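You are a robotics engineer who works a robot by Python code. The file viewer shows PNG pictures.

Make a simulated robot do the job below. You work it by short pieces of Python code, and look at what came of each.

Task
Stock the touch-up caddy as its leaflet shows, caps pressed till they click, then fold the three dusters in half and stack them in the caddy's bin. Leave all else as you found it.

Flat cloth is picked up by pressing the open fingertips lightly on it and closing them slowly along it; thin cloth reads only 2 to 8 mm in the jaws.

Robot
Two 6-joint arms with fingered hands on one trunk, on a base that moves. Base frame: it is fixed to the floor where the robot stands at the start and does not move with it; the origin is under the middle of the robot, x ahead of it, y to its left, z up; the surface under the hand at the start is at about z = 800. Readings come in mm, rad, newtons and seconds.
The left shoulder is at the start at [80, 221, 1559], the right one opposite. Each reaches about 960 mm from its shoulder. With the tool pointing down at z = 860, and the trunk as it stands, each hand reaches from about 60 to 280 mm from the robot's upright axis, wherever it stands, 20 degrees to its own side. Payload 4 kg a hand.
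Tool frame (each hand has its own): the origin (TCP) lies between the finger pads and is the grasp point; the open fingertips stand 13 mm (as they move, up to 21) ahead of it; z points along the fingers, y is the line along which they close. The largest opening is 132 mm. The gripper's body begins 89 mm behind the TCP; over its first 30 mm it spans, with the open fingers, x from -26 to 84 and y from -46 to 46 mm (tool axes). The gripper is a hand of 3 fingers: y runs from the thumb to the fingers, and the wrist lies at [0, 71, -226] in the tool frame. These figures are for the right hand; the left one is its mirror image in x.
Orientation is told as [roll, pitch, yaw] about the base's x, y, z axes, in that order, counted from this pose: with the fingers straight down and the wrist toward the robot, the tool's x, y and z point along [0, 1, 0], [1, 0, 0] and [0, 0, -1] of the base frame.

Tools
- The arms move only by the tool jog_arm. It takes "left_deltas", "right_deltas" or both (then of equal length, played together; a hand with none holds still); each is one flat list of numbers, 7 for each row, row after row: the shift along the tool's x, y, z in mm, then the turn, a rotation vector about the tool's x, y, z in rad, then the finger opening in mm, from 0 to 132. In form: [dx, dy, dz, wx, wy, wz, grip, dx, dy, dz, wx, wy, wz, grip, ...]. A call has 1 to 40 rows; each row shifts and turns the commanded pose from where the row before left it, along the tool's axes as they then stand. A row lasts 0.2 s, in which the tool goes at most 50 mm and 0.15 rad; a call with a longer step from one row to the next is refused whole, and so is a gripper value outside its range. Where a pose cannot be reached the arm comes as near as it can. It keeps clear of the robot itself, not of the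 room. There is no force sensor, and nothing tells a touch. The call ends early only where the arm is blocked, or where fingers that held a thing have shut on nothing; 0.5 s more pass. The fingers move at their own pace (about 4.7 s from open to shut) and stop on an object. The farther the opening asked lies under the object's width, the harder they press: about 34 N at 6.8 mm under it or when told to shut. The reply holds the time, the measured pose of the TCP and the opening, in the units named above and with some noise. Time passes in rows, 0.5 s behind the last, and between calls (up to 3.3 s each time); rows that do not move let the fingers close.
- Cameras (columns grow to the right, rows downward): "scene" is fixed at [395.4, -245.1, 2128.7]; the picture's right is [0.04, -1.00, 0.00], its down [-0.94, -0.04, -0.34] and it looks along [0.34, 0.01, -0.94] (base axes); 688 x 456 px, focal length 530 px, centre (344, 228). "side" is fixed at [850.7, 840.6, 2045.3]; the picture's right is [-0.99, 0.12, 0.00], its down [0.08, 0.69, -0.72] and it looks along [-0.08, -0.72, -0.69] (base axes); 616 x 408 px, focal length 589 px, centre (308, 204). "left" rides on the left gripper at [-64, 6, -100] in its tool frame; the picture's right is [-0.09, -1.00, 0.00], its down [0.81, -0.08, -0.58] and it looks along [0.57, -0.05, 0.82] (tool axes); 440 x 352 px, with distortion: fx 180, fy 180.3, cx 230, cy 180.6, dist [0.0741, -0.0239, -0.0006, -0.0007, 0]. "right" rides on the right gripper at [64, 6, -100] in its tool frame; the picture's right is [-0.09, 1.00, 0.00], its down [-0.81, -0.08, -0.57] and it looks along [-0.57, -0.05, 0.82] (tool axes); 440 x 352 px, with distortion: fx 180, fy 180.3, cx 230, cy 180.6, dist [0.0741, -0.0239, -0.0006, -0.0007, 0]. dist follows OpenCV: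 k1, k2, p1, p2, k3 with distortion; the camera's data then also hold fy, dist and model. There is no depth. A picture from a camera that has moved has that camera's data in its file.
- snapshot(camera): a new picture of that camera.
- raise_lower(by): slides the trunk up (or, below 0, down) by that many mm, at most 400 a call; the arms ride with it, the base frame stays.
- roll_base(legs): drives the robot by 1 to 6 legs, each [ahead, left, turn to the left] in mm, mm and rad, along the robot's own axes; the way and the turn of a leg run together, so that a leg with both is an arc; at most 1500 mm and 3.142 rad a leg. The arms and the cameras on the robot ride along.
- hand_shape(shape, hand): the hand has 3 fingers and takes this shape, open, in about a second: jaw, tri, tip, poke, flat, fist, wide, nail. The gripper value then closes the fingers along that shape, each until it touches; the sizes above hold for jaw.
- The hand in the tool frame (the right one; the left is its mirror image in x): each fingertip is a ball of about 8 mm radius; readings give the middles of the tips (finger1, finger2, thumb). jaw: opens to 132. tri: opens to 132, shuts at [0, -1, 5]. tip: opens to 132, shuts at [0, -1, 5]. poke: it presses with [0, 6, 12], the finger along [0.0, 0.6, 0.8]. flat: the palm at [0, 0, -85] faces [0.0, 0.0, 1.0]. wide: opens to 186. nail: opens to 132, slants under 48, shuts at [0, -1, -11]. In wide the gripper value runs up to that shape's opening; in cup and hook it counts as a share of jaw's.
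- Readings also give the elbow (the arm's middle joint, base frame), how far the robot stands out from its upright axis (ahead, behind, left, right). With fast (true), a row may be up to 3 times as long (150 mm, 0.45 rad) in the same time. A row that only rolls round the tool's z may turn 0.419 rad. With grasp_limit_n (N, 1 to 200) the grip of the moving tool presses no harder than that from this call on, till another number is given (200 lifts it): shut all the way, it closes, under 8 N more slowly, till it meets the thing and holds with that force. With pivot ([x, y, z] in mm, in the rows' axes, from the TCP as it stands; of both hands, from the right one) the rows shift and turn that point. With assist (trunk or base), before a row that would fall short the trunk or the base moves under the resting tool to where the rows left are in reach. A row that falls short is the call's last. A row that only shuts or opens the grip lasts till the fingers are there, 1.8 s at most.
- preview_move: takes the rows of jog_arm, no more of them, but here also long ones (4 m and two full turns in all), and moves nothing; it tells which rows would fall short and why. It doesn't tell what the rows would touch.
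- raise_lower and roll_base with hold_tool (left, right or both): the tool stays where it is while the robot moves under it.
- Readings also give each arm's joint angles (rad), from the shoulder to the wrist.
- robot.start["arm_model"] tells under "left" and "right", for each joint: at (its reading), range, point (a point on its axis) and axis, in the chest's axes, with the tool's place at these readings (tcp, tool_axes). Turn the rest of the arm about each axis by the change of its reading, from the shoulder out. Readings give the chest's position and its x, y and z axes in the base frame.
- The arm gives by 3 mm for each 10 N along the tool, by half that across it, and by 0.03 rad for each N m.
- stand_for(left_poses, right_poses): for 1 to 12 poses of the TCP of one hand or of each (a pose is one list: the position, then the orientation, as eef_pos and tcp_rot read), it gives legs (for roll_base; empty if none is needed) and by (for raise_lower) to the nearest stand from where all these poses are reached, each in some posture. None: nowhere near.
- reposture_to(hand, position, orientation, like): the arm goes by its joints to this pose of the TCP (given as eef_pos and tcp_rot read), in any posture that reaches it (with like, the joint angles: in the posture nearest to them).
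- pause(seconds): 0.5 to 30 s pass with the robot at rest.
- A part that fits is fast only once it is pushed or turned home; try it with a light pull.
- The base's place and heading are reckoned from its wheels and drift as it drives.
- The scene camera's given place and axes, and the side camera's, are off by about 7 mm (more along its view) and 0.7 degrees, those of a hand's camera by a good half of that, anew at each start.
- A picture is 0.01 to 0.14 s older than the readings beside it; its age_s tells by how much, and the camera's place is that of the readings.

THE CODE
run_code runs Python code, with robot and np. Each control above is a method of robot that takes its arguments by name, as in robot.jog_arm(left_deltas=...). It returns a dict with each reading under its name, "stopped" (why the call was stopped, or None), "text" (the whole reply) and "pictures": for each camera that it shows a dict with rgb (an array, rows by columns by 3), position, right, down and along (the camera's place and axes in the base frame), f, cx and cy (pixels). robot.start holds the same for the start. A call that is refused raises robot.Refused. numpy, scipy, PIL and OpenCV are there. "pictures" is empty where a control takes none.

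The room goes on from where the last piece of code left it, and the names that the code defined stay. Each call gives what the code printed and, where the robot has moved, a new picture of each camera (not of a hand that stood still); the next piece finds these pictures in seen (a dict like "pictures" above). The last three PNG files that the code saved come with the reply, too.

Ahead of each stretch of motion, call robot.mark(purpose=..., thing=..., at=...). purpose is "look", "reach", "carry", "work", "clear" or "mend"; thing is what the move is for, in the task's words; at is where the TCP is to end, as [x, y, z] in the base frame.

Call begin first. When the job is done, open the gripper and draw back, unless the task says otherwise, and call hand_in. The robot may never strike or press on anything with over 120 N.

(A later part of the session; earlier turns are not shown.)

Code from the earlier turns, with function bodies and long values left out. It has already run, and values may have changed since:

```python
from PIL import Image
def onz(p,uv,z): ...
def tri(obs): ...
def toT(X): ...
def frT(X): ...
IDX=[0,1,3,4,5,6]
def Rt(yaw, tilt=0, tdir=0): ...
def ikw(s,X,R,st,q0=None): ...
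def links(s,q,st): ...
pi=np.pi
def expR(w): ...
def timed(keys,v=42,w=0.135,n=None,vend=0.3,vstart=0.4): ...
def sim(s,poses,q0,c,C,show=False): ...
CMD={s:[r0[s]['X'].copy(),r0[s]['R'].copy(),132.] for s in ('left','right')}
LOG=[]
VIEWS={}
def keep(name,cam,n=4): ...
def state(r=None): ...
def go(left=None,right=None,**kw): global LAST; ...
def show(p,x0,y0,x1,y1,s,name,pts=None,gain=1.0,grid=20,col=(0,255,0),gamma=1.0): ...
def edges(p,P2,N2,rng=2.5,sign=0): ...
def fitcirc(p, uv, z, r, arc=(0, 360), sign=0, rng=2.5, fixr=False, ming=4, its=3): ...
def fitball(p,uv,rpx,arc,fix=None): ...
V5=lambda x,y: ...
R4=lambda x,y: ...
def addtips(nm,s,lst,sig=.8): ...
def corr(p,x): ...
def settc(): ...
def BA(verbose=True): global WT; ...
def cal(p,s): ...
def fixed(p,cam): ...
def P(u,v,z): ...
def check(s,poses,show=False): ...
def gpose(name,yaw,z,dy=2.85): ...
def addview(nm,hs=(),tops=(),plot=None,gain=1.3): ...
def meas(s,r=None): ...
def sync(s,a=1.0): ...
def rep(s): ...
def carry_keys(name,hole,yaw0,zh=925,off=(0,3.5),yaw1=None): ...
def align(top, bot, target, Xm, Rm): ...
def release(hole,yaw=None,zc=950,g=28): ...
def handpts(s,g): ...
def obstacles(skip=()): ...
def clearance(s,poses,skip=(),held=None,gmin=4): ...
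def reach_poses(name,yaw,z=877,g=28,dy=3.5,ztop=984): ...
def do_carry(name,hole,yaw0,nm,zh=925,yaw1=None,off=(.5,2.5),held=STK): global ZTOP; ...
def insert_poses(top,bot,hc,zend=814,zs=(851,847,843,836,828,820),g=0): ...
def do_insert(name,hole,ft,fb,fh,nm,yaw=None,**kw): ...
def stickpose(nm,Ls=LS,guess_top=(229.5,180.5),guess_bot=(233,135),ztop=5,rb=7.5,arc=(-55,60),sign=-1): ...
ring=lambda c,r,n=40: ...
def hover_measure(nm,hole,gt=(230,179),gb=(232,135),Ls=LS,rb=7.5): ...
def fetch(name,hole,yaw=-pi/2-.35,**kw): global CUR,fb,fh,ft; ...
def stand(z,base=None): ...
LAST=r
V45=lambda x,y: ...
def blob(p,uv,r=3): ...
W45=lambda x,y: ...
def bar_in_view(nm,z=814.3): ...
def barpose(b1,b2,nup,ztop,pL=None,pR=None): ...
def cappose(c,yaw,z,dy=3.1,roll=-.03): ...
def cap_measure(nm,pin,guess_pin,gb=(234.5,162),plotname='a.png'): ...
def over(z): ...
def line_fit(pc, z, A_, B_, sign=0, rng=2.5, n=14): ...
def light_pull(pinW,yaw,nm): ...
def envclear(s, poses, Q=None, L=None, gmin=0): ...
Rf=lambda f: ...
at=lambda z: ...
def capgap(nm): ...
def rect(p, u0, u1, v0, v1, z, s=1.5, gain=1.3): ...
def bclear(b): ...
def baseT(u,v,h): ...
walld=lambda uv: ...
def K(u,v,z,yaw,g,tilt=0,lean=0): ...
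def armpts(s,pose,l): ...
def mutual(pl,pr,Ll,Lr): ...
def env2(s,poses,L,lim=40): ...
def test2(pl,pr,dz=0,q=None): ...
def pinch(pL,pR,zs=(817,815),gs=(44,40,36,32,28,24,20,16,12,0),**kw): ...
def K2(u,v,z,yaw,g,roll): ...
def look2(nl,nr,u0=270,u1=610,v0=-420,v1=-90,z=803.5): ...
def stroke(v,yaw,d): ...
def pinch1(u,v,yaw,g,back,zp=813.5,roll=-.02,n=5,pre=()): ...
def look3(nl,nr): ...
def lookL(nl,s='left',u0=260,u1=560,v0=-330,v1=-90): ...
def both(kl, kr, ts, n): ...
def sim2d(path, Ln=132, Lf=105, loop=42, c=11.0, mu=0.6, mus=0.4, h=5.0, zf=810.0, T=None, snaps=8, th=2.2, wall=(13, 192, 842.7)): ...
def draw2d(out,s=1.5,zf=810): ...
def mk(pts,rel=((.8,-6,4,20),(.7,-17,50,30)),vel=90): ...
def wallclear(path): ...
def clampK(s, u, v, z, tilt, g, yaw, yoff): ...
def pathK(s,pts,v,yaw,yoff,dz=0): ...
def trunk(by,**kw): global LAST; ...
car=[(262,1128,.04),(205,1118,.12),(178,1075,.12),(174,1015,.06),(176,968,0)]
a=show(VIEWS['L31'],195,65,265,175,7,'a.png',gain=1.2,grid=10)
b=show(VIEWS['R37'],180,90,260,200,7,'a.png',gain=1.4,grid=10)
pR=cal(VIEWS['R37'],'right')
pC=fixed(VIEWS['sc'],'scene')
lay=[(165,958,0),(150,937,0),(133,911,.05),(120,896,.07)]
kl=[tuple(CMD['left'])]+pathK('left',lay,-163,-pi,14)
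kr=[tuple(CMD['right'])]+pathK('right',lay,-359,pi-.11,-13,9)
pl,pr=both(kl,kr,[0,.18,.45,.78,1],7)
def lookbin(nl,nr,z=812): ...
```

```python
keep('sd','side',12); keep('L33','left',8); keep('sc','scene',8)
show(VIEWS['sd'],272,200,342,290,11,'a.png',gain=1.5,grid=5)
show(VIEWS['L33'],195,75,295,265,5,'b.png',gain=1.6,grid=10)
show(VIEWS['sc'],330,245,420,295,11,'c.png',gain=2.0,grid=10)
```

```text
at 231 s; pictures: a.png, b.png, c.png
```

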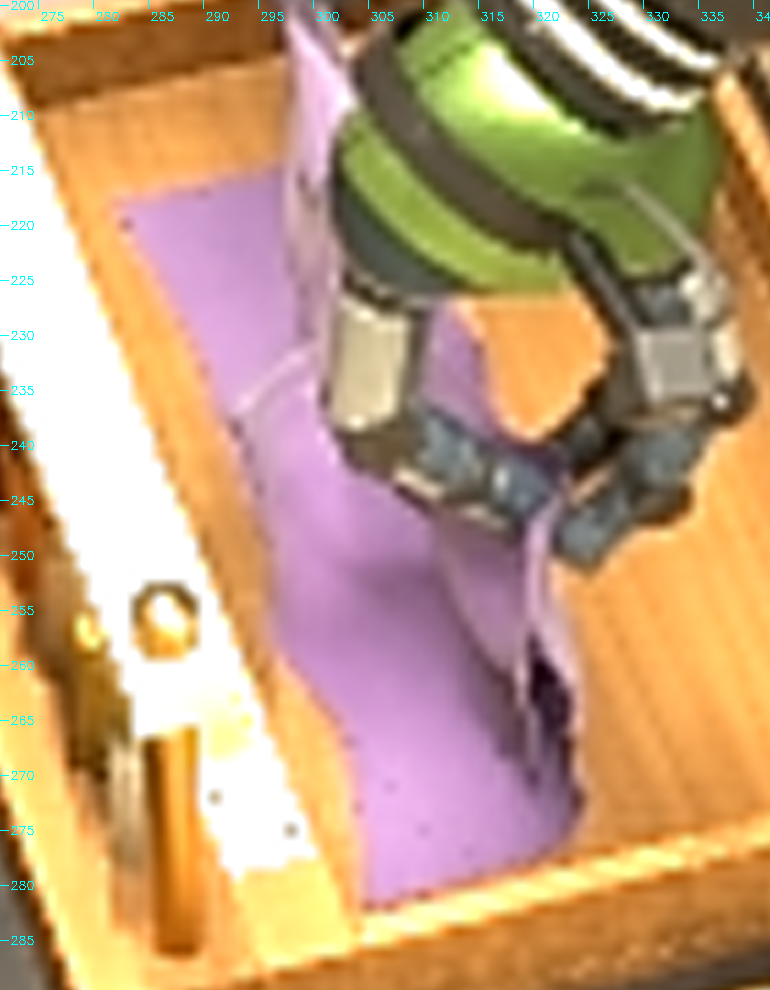

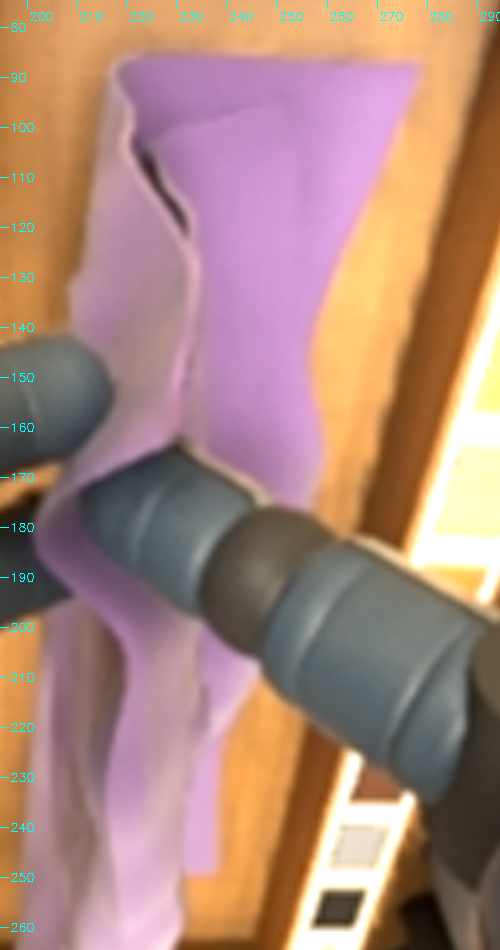

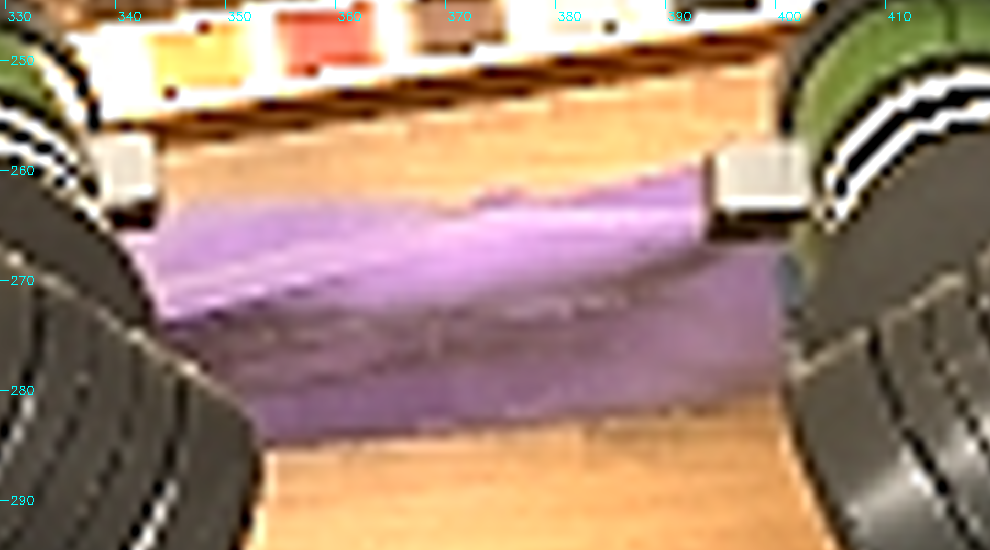

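```python
def CK(s,u,z,ti,g,f,v,dz=0):
    yaw,yo=(-pi,14) if s=='left' else (pi-.11,-13)
    return clampK(s,u,v,z+dz,ti,g,yaw,yo*f)
kl=[tuple(CMD['left'])]+[CK('left',u,z,ti,0,1,-163) for u,z,ti in [(100,874,.11),(78,848,.17),(65,832,.2)]]
kr=[tuple(CMD['right'])]+[CK('right',u,z,ti,0,1,-359,dz) for u,z,ti,dz in [(99,874,.11,6),(76,848,.17,3),(62,832,.2,0)]]
pl,pr=both(kl,kr,[0,.35,.76,1],6); test2(pl,pr)
r=go(pl,pr)
lookbin('L34','R39')
```

```text
left n 6 err 0.0 maxdq 0.11 qmin [-0.92 -0.37  1.81 -0.84 -1.08 -2.33] qmax [-0.71 -0.26  1.92 -0.54 -0.98 -1.91] elbow zmin 1119 wrist umax 39
 env {'bar': (38, 0, 'hand'), 'front': (21, 5, 'hand')}
right n 6 err 0.0 maxdq 0.14 qmin [-0.56 -0.62  1.93 -0.82 -0.93 -2.54] qmax [-0.36 -0.49  2.1  -0.4  -0.71 -1.98] elbow zmin 1141 wrist umax 12
 env {'front': (-4, 5, 'hand'), 'sideR': (38, 5, 'hand')}
mutual [73. 73. 73. 73. 73. 73.]
left at [  78.5 -163.7  837.5] err [ 0.4 -0.7 -0.2] rot [-0.003  0.005  0.002] w 6.8 tips [[-11.8, 20.0, 4.3], [13.1, 19.3, 3.9], [0.8, 7.7, 0.1]] t 232.9 chest z 1490.7
right at [  48.1 -357.   832.2] err [-0.7  0.5 -0.2] rot [-0.001  0.002 -0.   ] w 8.6 tips [[12.0, -3.7, 1.8], [-11.5, -4.4, 3.0], [-0.2, -21.5, 1.8]] t 232.9 chest z 1490.7
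at 233 s; pictures: scene, right, left, side, a.png, b.png
```

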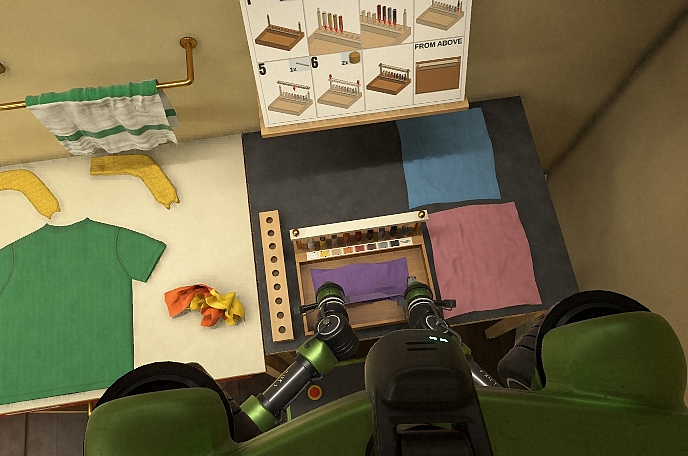

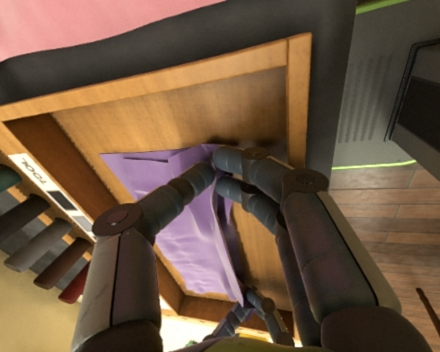

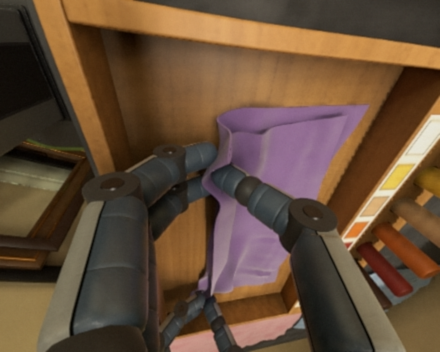

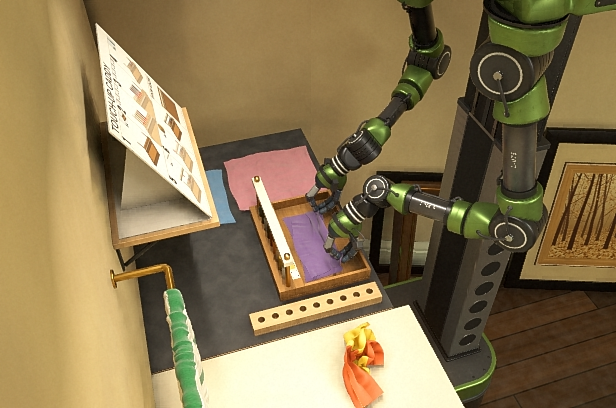

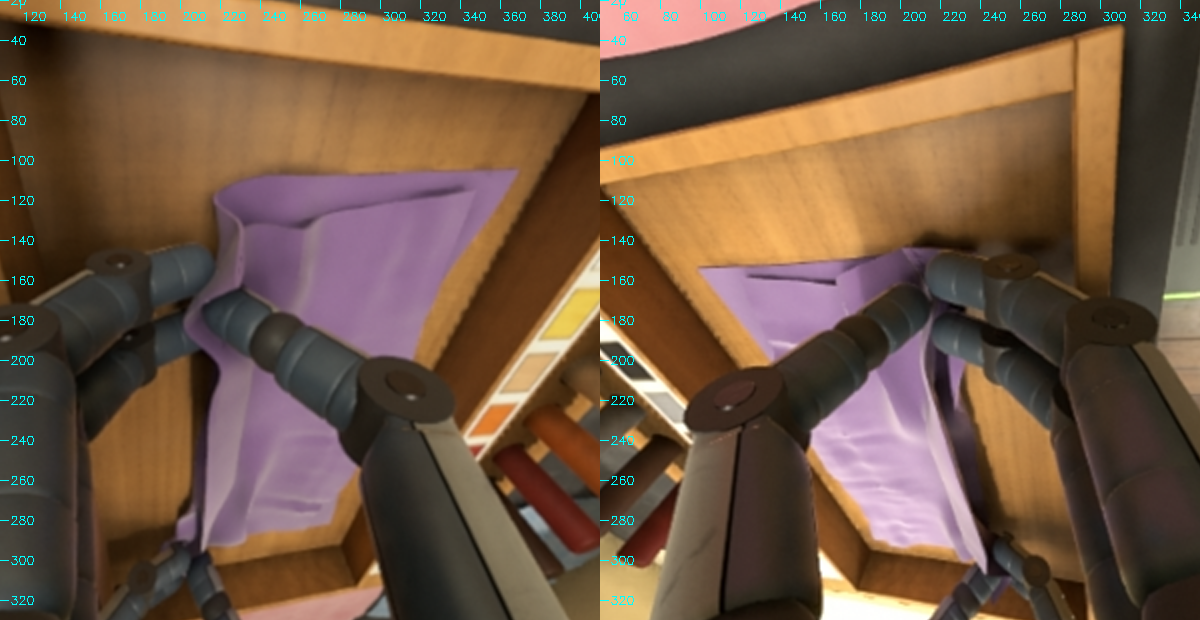

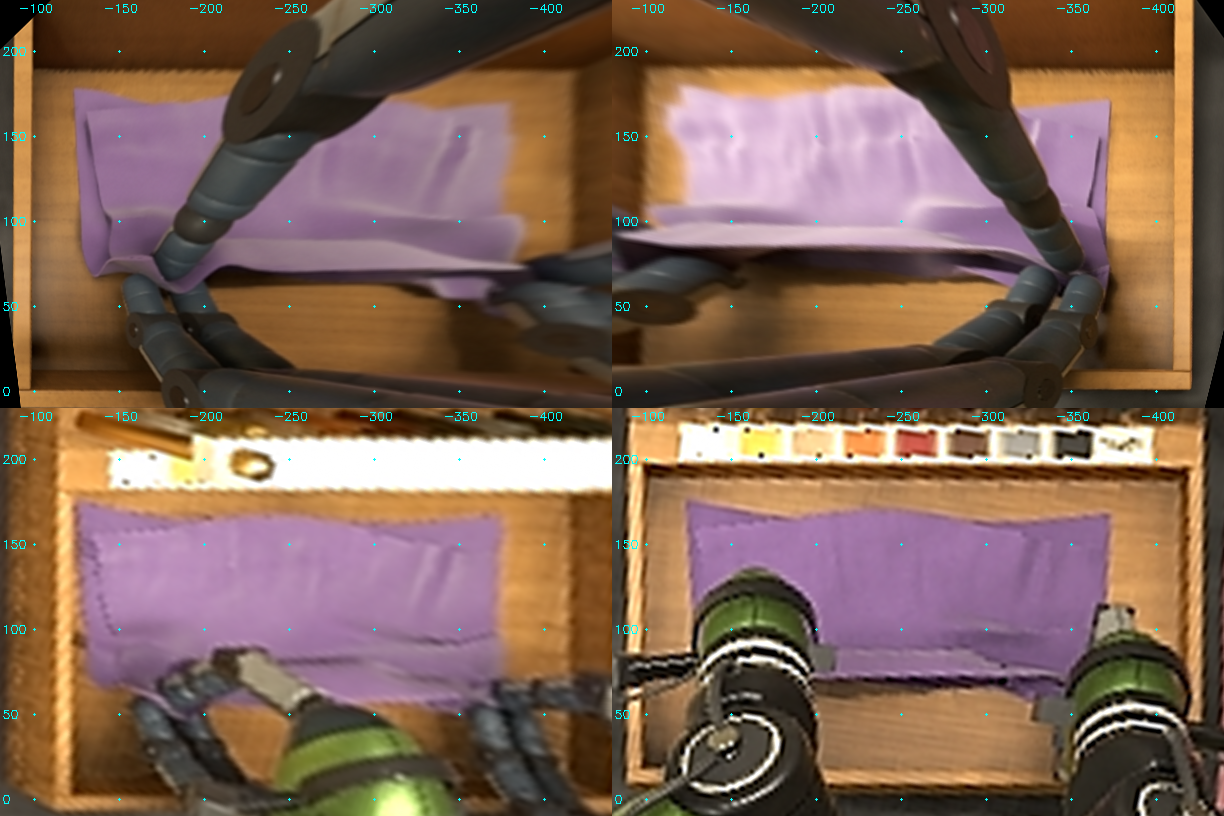

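```python
robot.mark(purpose='clear',thing='purple duster',at=[float(v) for v in frT((45,-359,885))])
pl=[CK('left',u,z,.2,g,f,-163) for u,z,g,f in [(63,833,20,.7),(62,835,20,.4),(61,838,20,.1),(59,842,22,0),(55,849,24,0),(50,858,26,0),(46,870,28,0),(46,885,30,0)]]
pr=[CK('right',u,z,.2,g,f,-359) for u,z,g,f in [(62,835,20,.6),(62,838,20,.25),(61,842,20,0),(59,846,22,0),(55,852,24,0),(50,860,26,0),(46,871,28,0),(46,885,30,0)]]
for s,p_ in (('left',pl),('right',pr)):
    Q,L=check(s,p_); env2(s,p_,L); env2(s,p_[2:],L[2:])
```

```text
left n 8 err 0.1 maxdq 0.05 qmin [-1.03 -0.45  1.82 -0.85 -1.15 -1.92] qmax [-0.93 -0.38  2.01 -0.82 -0.99 -1.86] elbow zmin 1129 wrist umax -42
 env {'front': (6, 3, 'hand')}
 env {'front': (6, 1, 'hand')}
right n 8 err 0.1 maxdq 0.07 qmin [-0.57 -0.68  1.94 -0.79 -0.81 -2.12] qmax [-0.51 -0.61  2.12 -0.72 -0.7  -2.03] elbow zmin 1161 wrist umax -53
 env {'front': (-3, 0, 'hand'), 'sideR': (38, 2, 'hand')}
 env {'front': (7, 0, 'hand'), 'sideR': (38, 0, 'hand')}
at 233 s; pictures: none, as the robot has not moved
```

```python
pl=[CK('left',u,z,.2,g,f,-163) for u,z,g,f in [(63,833,0,1),(62,834,20,.7),(61,836,20,.4),(60,839,20,.1),(59,843,22,0),(55,849,24,0),(50,858,26,0),(46,870,28,0),(46,885,30,0)]]
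pr=[CK('right',u,z,.2,g,f,-359) for u,z,g,f in [(62,837,0,.9),(62,839,20,.5),(62,841,20,.2),(61,844,20,0),(59,848,22,0),(55,853,24,0),(50,861,26,0),(46,871,28,0),(46,885,30,0)]]
r=go(pl,pr)
lookbin('L35','R40')
```

```text
left at [  45.8 -163.3  887.5] err [ 0.4 -0.3 -0.4] rot [-0.003  0.005  0.002] w 29.1 tips [[-11.3, 22.8, 4.4], [12.2, 22.9, 5.3], [0.0, -23.9, 4.1]] t 235.2 chest z 1490.7
right at [  45.1 -358.5  887.2] err [-0.3  0.5 -0.7] rot [-0.001  0.002 -0.   ] w 30.0 tips [[12.7, 22.8, 4.3], [-12.0, 22.9, 5.0], [0.0, -24.4, 3.8]] t 235.2 chest z 1490.7
at 235 s; pictures: scene, right, left, side, a.png, b.png
```

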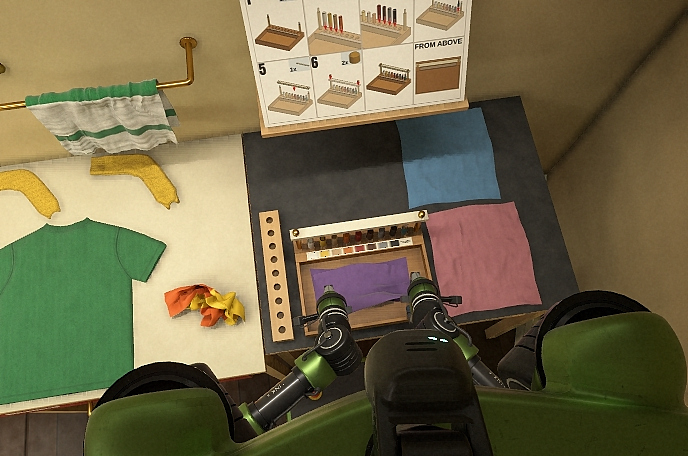

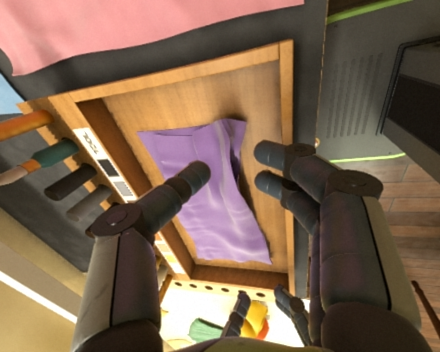

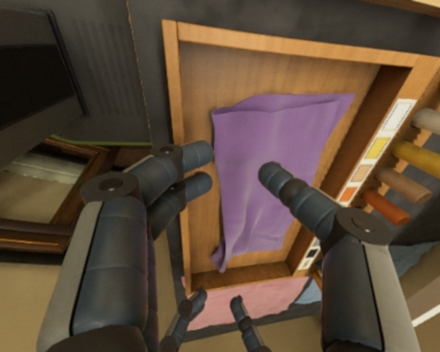

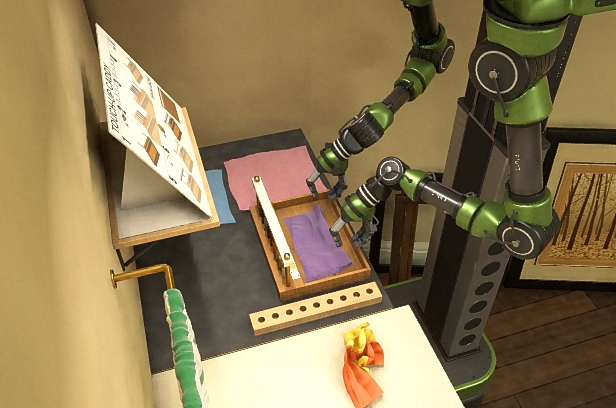

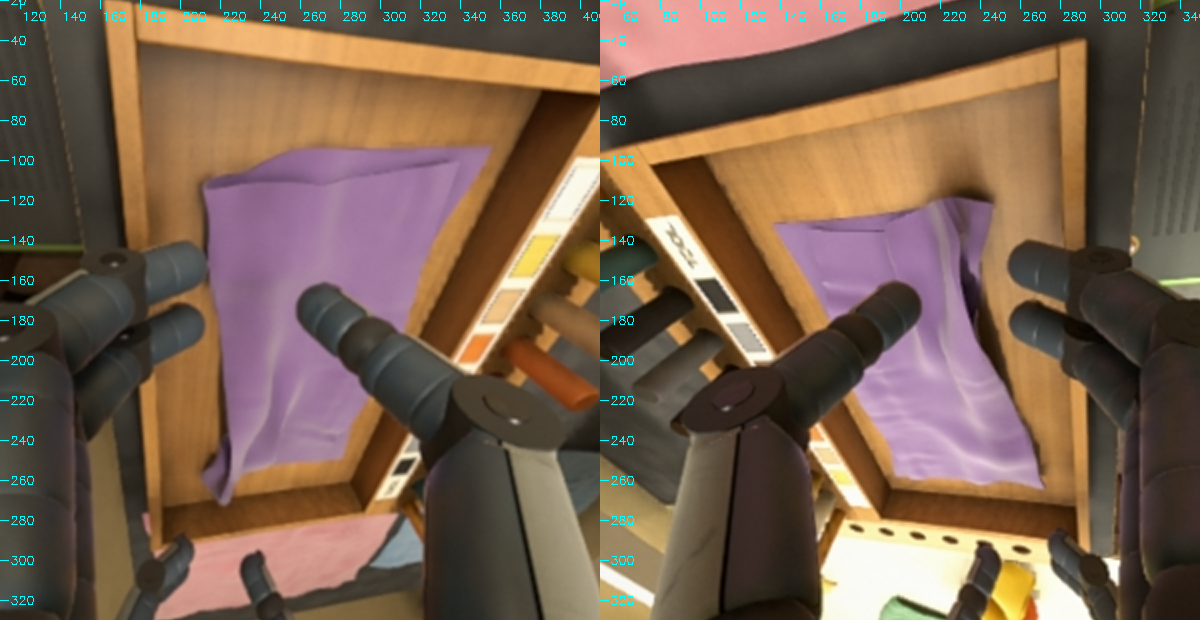

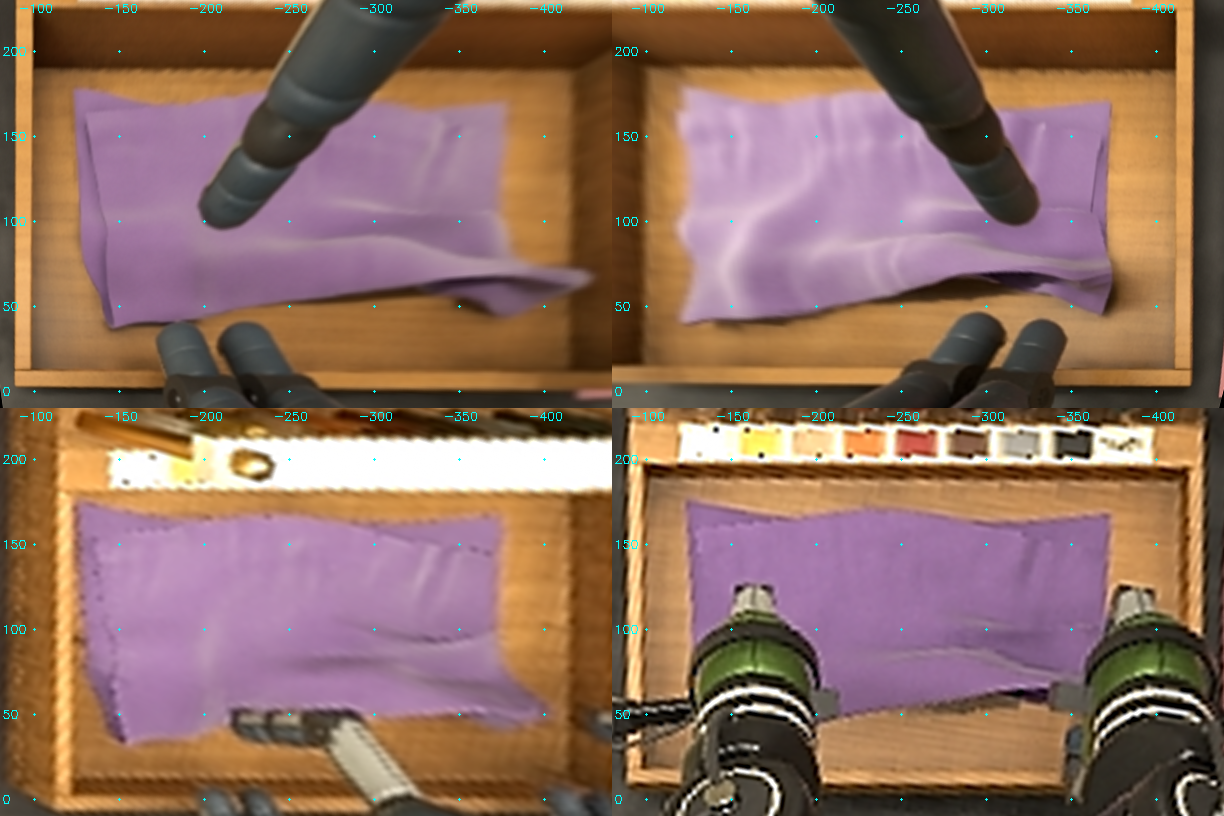

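```python
keep('L36','left',6); keep('R41','right',6)
a=show(VIEWS['L36'],195,215,275,290,8,'a.png',gain=1.2,grid=10); b=show(VIEWS['R41'],180,105,260,180,8,'a.png',gain=1.2,grid=10); Image.fromarray(np.hstack([a,b])).save('a.png')
X,e=tri([(cal(VIEWS['L36'],'left'),(223,271.5)),(cal(VIEWS['R41'],'right'),(222,119))]); print(toT(X).round(1),e)
Image.fromarray(rect(fixed(keep('sc','scene',8),'scene'),-40,320,-730,-400,802.5,2.5,1.2)).save('b.png')
for z in (1470,1491,1520):
    for nm,s,pt,yaw,tilt in [('pkL','left',(131,-472,812),-pi,0),('pkR','right',(149,-674,812),0,0),('upR','right',(150,-674,1000),0,.45),('upR','right',(150,-674,1000),0,.6),('midR','right',(155,-500,1000),0,.6),('binR','right',(160,-362,1000),0,.65),('tdR','right',(150,-362,940),0,.5),('endR','right',(62,-362,838),0,.15)]:
        sols=ikw(s,frT(pt),Rt(yaw,tilt,0),stand(z))
        print(z,nm,tilt,[(q[IDX].round(2).tolist(),toT(links(s,q,stand(z))[3]).round(0).tolist()) for q in sols if q[5]<0])
```

```text
[  61.3 -380.1  835.3] [0.5, 0.5]
1470 pkL 0 [([-1.13, 0.57, 0.71, -0.72, -1.06, -1.72], [-75.0, -186.0, 1173.0])]
1470 pkR 0 []
1470 upR 0.45 []
1470 upR 0.6 []
1470 midR 0.6 []
1470 binR 0.65 []
1470 tdR 0.5 []
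1470 endR 0.15 []
1491 pkL 0 [([-1.13, 0.63, 0.53, -0.77, -0.98, -1.62], [-68.0, -202.0, 1209.0])]
1491 pkR 0 [([0.58, 0.29, 1.09, -0.39, -1.96, -0.62], [-55.0, -494.0, 1140.0])]
1491 upR 0.45 []
1491 upR 0.6 []
1491 midR 0.6 []
1491 binR 0.65 []
1491 tdR 0.5 []
1491 endR 0.15 []
1520 pkL 0 []
1520 pkR 0 [([0.58, 0.32, 0.95, -0.38, -1.86, -0.58], [-44.0, -501.0, 1175.0])]
1520 upR 0.45 []
1520 upR 0.6 [([0.79, -0.03, 1.95, -0.08, -2.0, -0.82], [-154.0, -437.0, 1142.0])]
1520 midR 0.6 [([0.31, -0.27, 2.18, -0.03, -2.01, -0.32], [-233.0, -398.0, 1146.0])]
1520 binR 0.65 [([-0.21, -0.31, 2.2, 0.01, -1.94, 0.22], [-249.0, -433.0, 1149.0])]
1520 tdR 0.5 [([-0.19, -0.26, 2.02, 0.04, -1.95, 0.21], [-233.0, -428.0, 1146.0])]
1520 endR 0.15 [([-0.19, -0.26, 1.72, 0.11, -2.0, 0.22], [-231.0, -428.0, 1145.0])]
at 235 s; pictures: a.png, b.png
```

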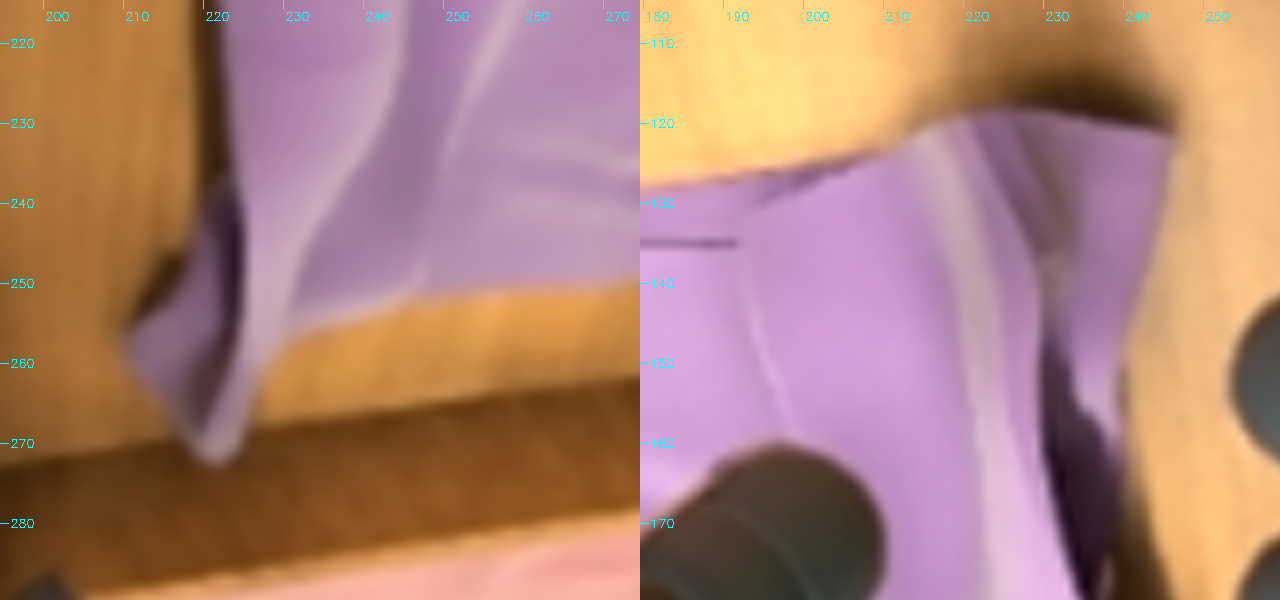

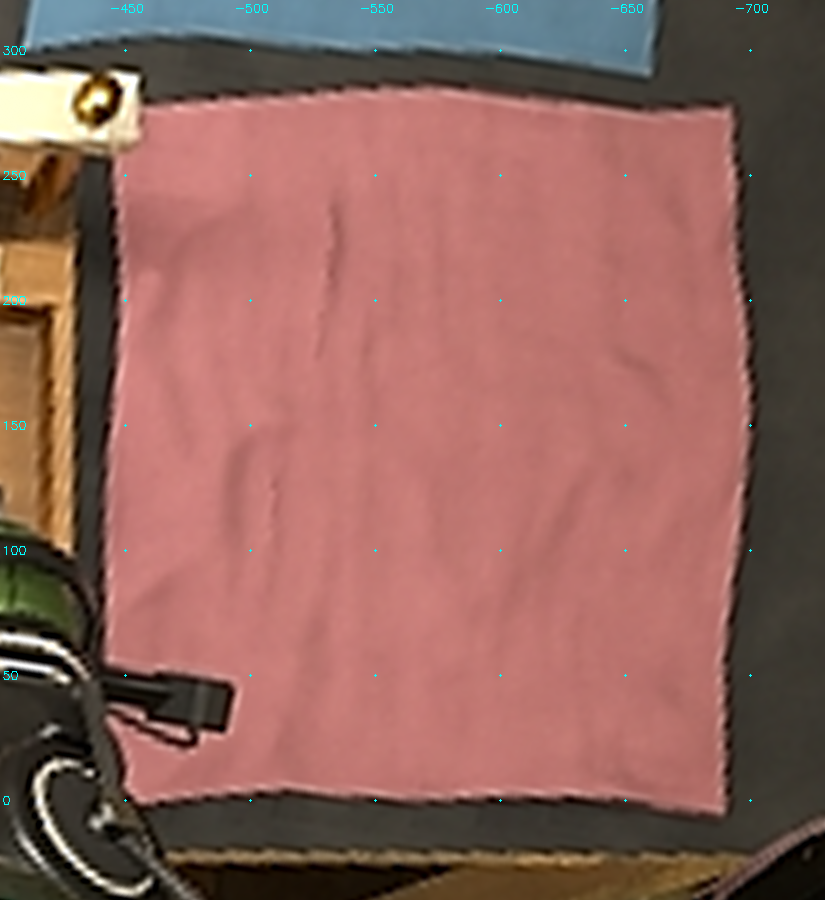

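```python
def K3(u,v,z,yaw,g,tilt=0,roll=0): return (frT((u,v,z)),Rt(yaw,tilt,0)@expR([roll,0,0]),g)
y=pi-.11
sm=[K3(u,-358,z,y,g,t) for u,z,g,t in [(54,886,4,.17),(72,880,4,.12),(92,868,4,.07),(106,853,4,.02),(110,841,4,-.02),(104,835,4,-.05),(90,833,4,-.07),(74,832,4,-.09),(60,831,4,-.1),(51,831,4,-.1),(50,836,4,-.1),(55,852,10,-.08),(66,878,16,-.04)]]
Q,L=check('right',sm); env2('right',sm,L)
tr=timed([sm[-1],K3(120,-358,955,y,30),K3(200,-360,992,pi-.14,46),K3(275,-368,992,pi-.17,62),K3(320,-385,950,pi-.19,78),K3(338,-408,880,pi-.2,95),K3(380,-432,836,pi-.22,110),K3(432,-446,828,pi-.22,116),K3(439,-448,823,pi-.22,116)],v=42)
st_=state(); Q2,L2=sim('right',tr,Q[-1],st_['chest'],st_['C']); env2('right',tr,L2)
dr=[K3(439-16*f,-448+297*f,812,pi-.22,120) for f in np.linspace(0,1,12)]
Q3,L3=sim('right',dr,Q2[-1],st_['chest'],st_['C']); env2('right',dr,L3)
Ll=check('left',[tuple(CMD['left'])])[1]
mutual([tuple(CMD['left'])],sm+tr+dr,Ll,np.vstack([L,L2,L3]))
Image.fromarray(rect(fixed(VIEWS['sc'],'scene'),260,610,-720,-380,802.5,2.5,1.4)).save('a.png')
```

```text
right n 13 err 0.0 maxdq 0.16 qmin [-0.51 -0.64  1.87 -0.64 -1.   -2.61] qmax [-0.3  -0.38  2.11 -0.32 -0.82 -2.22] elbow zmin 1129 wrist umax 45
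 env {'front': (5, 9, 'hand'), 'sideR': (38, 4, 'hand')}
right n 15 err 0.1 maxdq 0.20 qmin [-0.35 -0.48  0.63 -0.33 -1.33 -2.82] qmax [ 0.02  0.59  2.21 -0.21 -0.55 -2.6 ] elbow zmin 1115 wrist umax 370
 env {'shelf': (30, 13, 'arm'), 'bar': (18, 7, 'hand'), 'capR': (22, 7, 'hand'), 'block': (28, 10, 'hand'), 'sticks': (28, 9, 'hand'), 'sideR': (28, 10, 'hand')}
right n 12 err 35.9 maxdq 0.56 qmin [-0.49  0.61  0.03 -0.84 -0.74 -2.74] qmax [ 0.02  0.88  0.6  -0.28 -0.43 -1.92] elbow zmin 1207 wrist umax 370
 env {'shelf': (38, 10, 'arm')}
left n 1 err 0.0 maxdq 0.01 qmin [-1.03 -0.45  2.01 -0.82 -1.15 -1.92] qmax [-1.03 -0.45  2.01 -0.82 -1.15 -1.92] elbow zmin 1136 wrist umax -69
mutual [ 72.  76.  86.  88.  88.  87.  85.  84.  84.  84.  85.  85.  86.  90. 103. 123. 137. 139. 139. 132. 126. 127. 129. 131. 138. 152. 170. 188. 196. 184. 174. 165. 159. 157. 171. 185. 113. 105.  98.
  91.]
at 235 s; pictures: a.png
```

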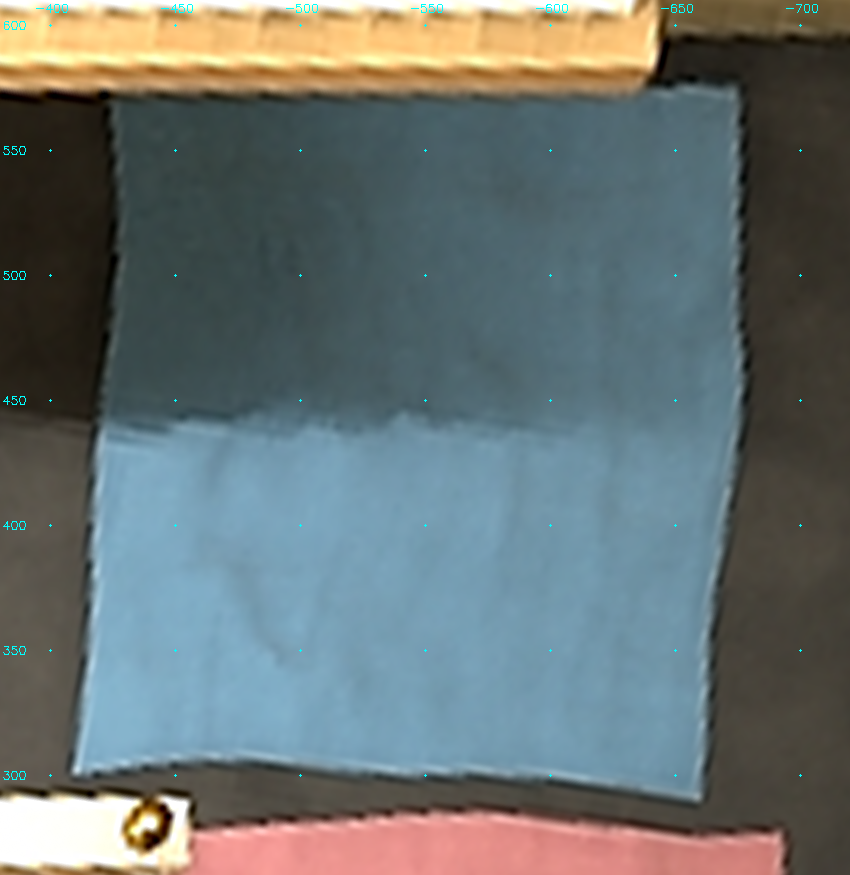

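```python
robot.mark(purpose='work',thing='purple duster (smooth its fold down)',at=[float(v) for v in frT((52,-358,831))])
sm=[K3(u,-358,z,y,g,t) for u,z,g,t in [(54,886,5,.17),(72,880,5,.12),(92,868,5,.07),(106,853,5,.02),(110,841,5,-.02),(104,835,5,-.05),(90,833,5,-.07),(74,832,5,-.09),(60,831,5,-.1),(52,830,5,-.1),(52,836,5,-.1),(57,852,5,-.08),(68,878,5,-.04)]]
r=go(None,sm)
lookbin('L37','R42')
```

```text
right at [  67.6 -357.2  877.1] err [-0.4  0.8 -0.9] rot [ 0.002  0.004 -0.001] w 5.6 tips [[11.8, 11.0, 4.8], [-12.2, 9.6, 4.7], [-0.4, -11.2, 4.4]] t 238.2 chest z 1490.7
at 238 s; pictures: scene, right, side, a.png, b.png
```

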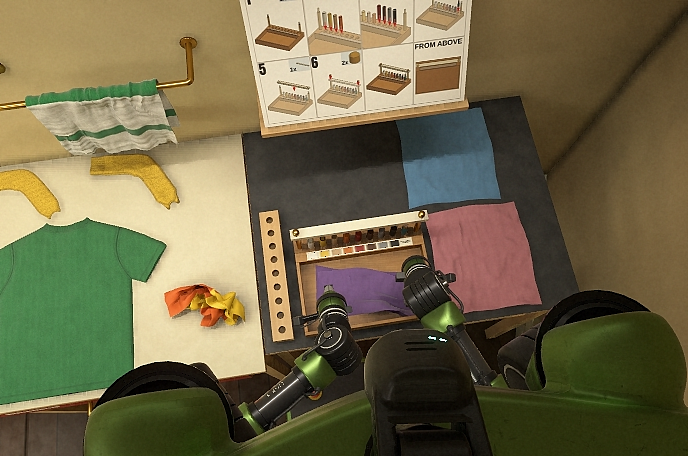

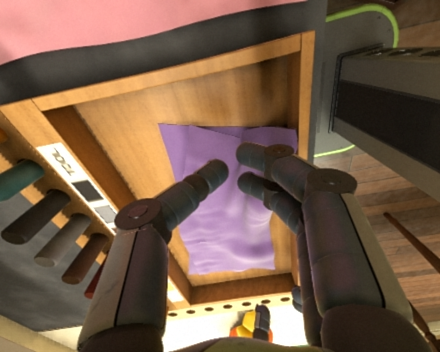

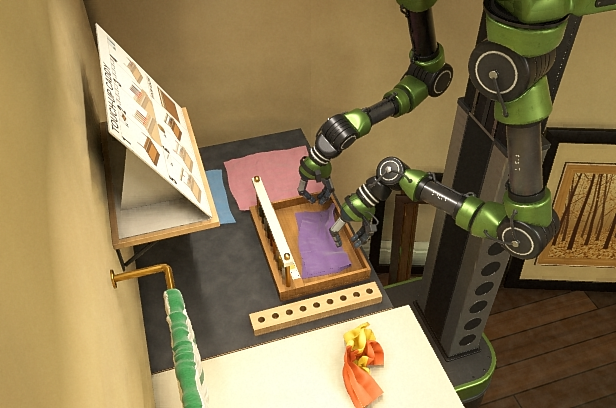

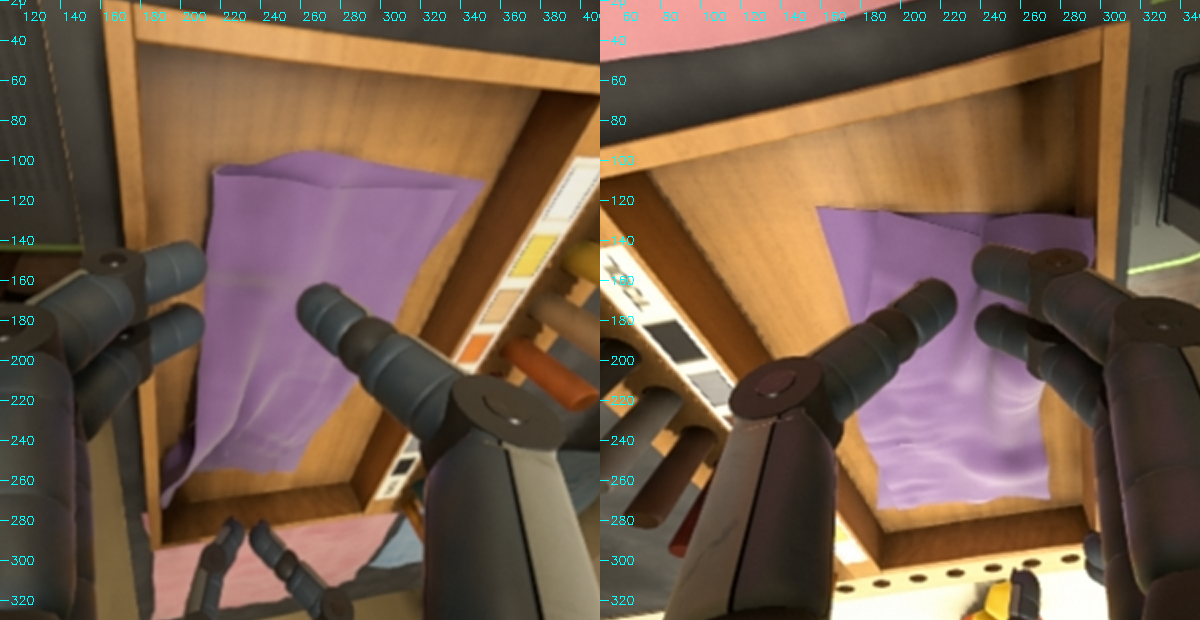

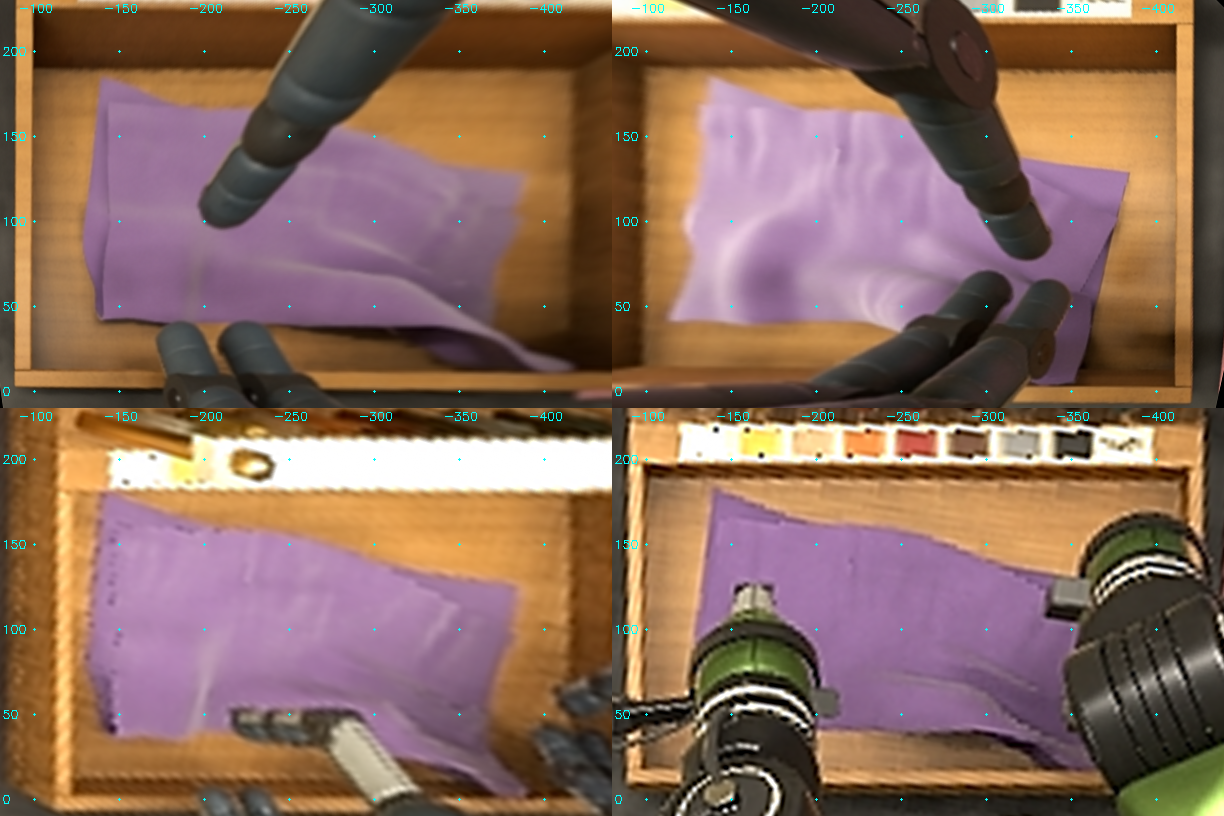

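```python
keep('L38','left',8); keep('R43','right',8); keep('sd','side',12)
show(VIEWS['R43'],145,105,315,285,6,'a.png',gain=1.25,grid=10)
show(VIEWS['L38'],165,195,290,290,8,'b.png',gain=1.35,grid=10)
show(VIEWS['sd'],285,195,365,285,10,'c.png',gain=1.3,grid=10)
pR=cal(VIEWS['R43'],'right'); pL=cal(VIEWS['L38'],'left')
X,e=tri([(pL,(191,274)),(pR,(297,129))]); print(toT(X).round(1),e)
```

```text
[  13.8 -363.1  840.7] [0.0, 0.0]
at 238 s; pictures: a.png, b.png, c.png
```

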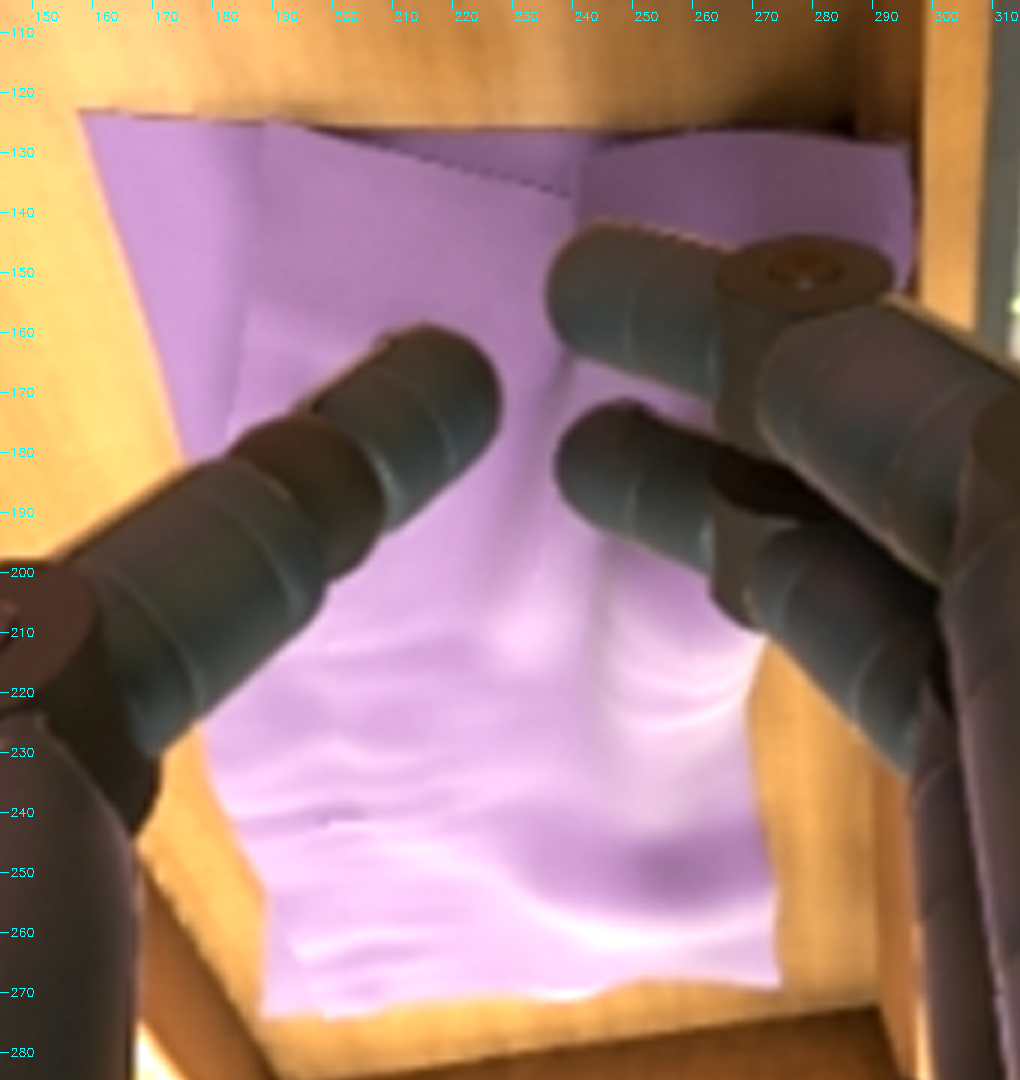

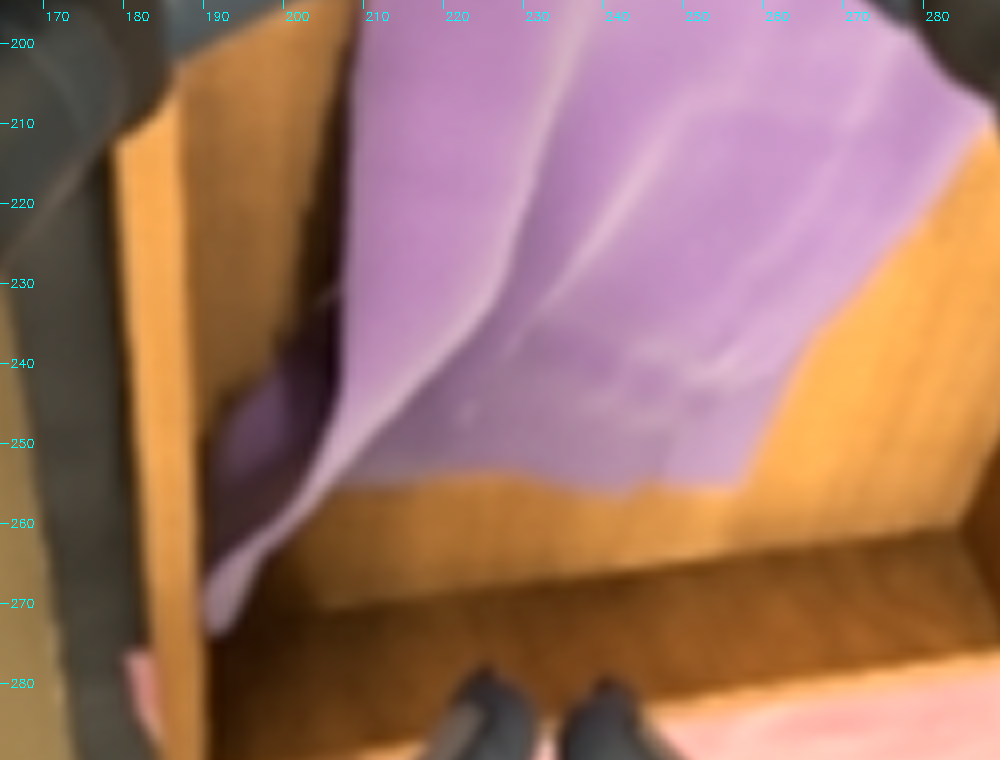

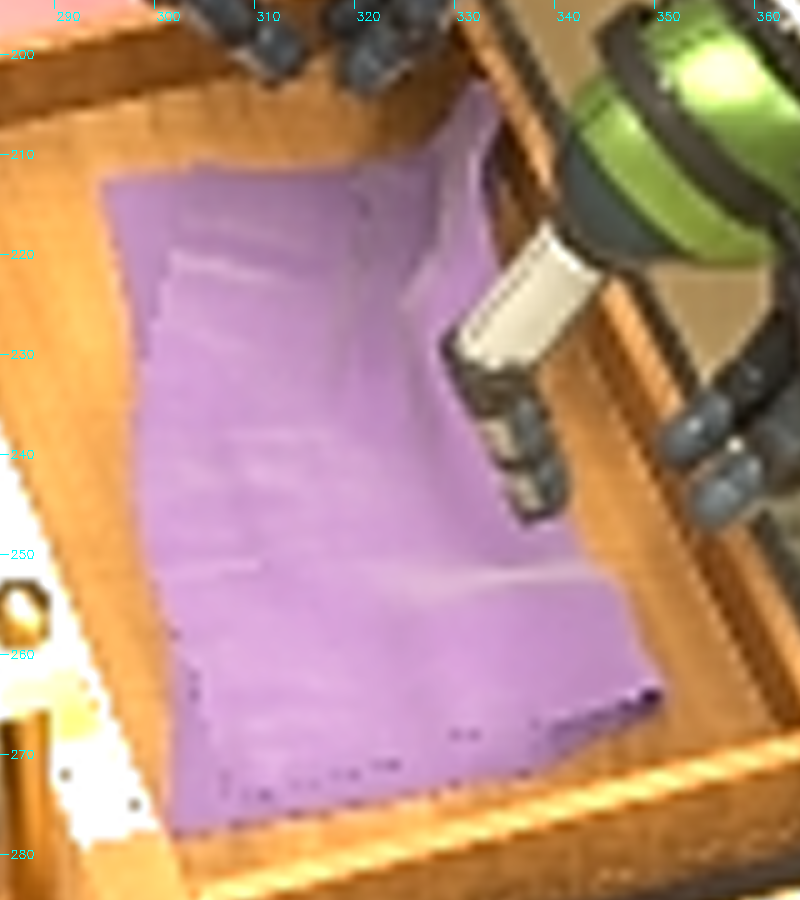

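```python
robot.mark(purpose='mend',thing='purple duster (draw its right end back off the bin wall)',at=[float(v) for v in frT((117,-357,826))])
ps=[K3(u,-357,z,y,5,t) for u,z,t in [(78,868,.04),(88,852,.12),(94,837,.18),(95,829,.2),(95,825.5,.2),(98,825.5,.2),(106,825.5,.2),(114,825.5,.2),(117,825.5,.2)]]
Q,L=check('right',ps); env2('right',ps,L)
r=go(None,ps)
lookbin('L39','R44')
show(VIEWS['R44'],130,90,330,290,5,'c.png',gain=1.25,grid=10)
```

```text
right n 9 err 0.0 maxdq 0.12 qmin [-0.42 -0.52  1.83 -0.7  -0.89 -2.49] qmax [-0.37 -0.46  2.03 -0.42 -0.63 -2.18] elbow zmin 1138 wrist umax 3
 env {'front': (23, 4, 'hand'), 'sideR': (39, 7, 'hand')}
right at [ 116.6 -355.4  829.1] err [-0.4  1.6  3.6] rot [ 0.001 -0.    -0.002] w 3.8 tips [[11.7, 9.0, 4.6], [-12.2, 9.6, 4.7], [-0.4, -11.2, 4.4]] t 240.6 chest z 1490.7
at 241 s; pictures: scene, right, side, a.png, b.png, c.png
```

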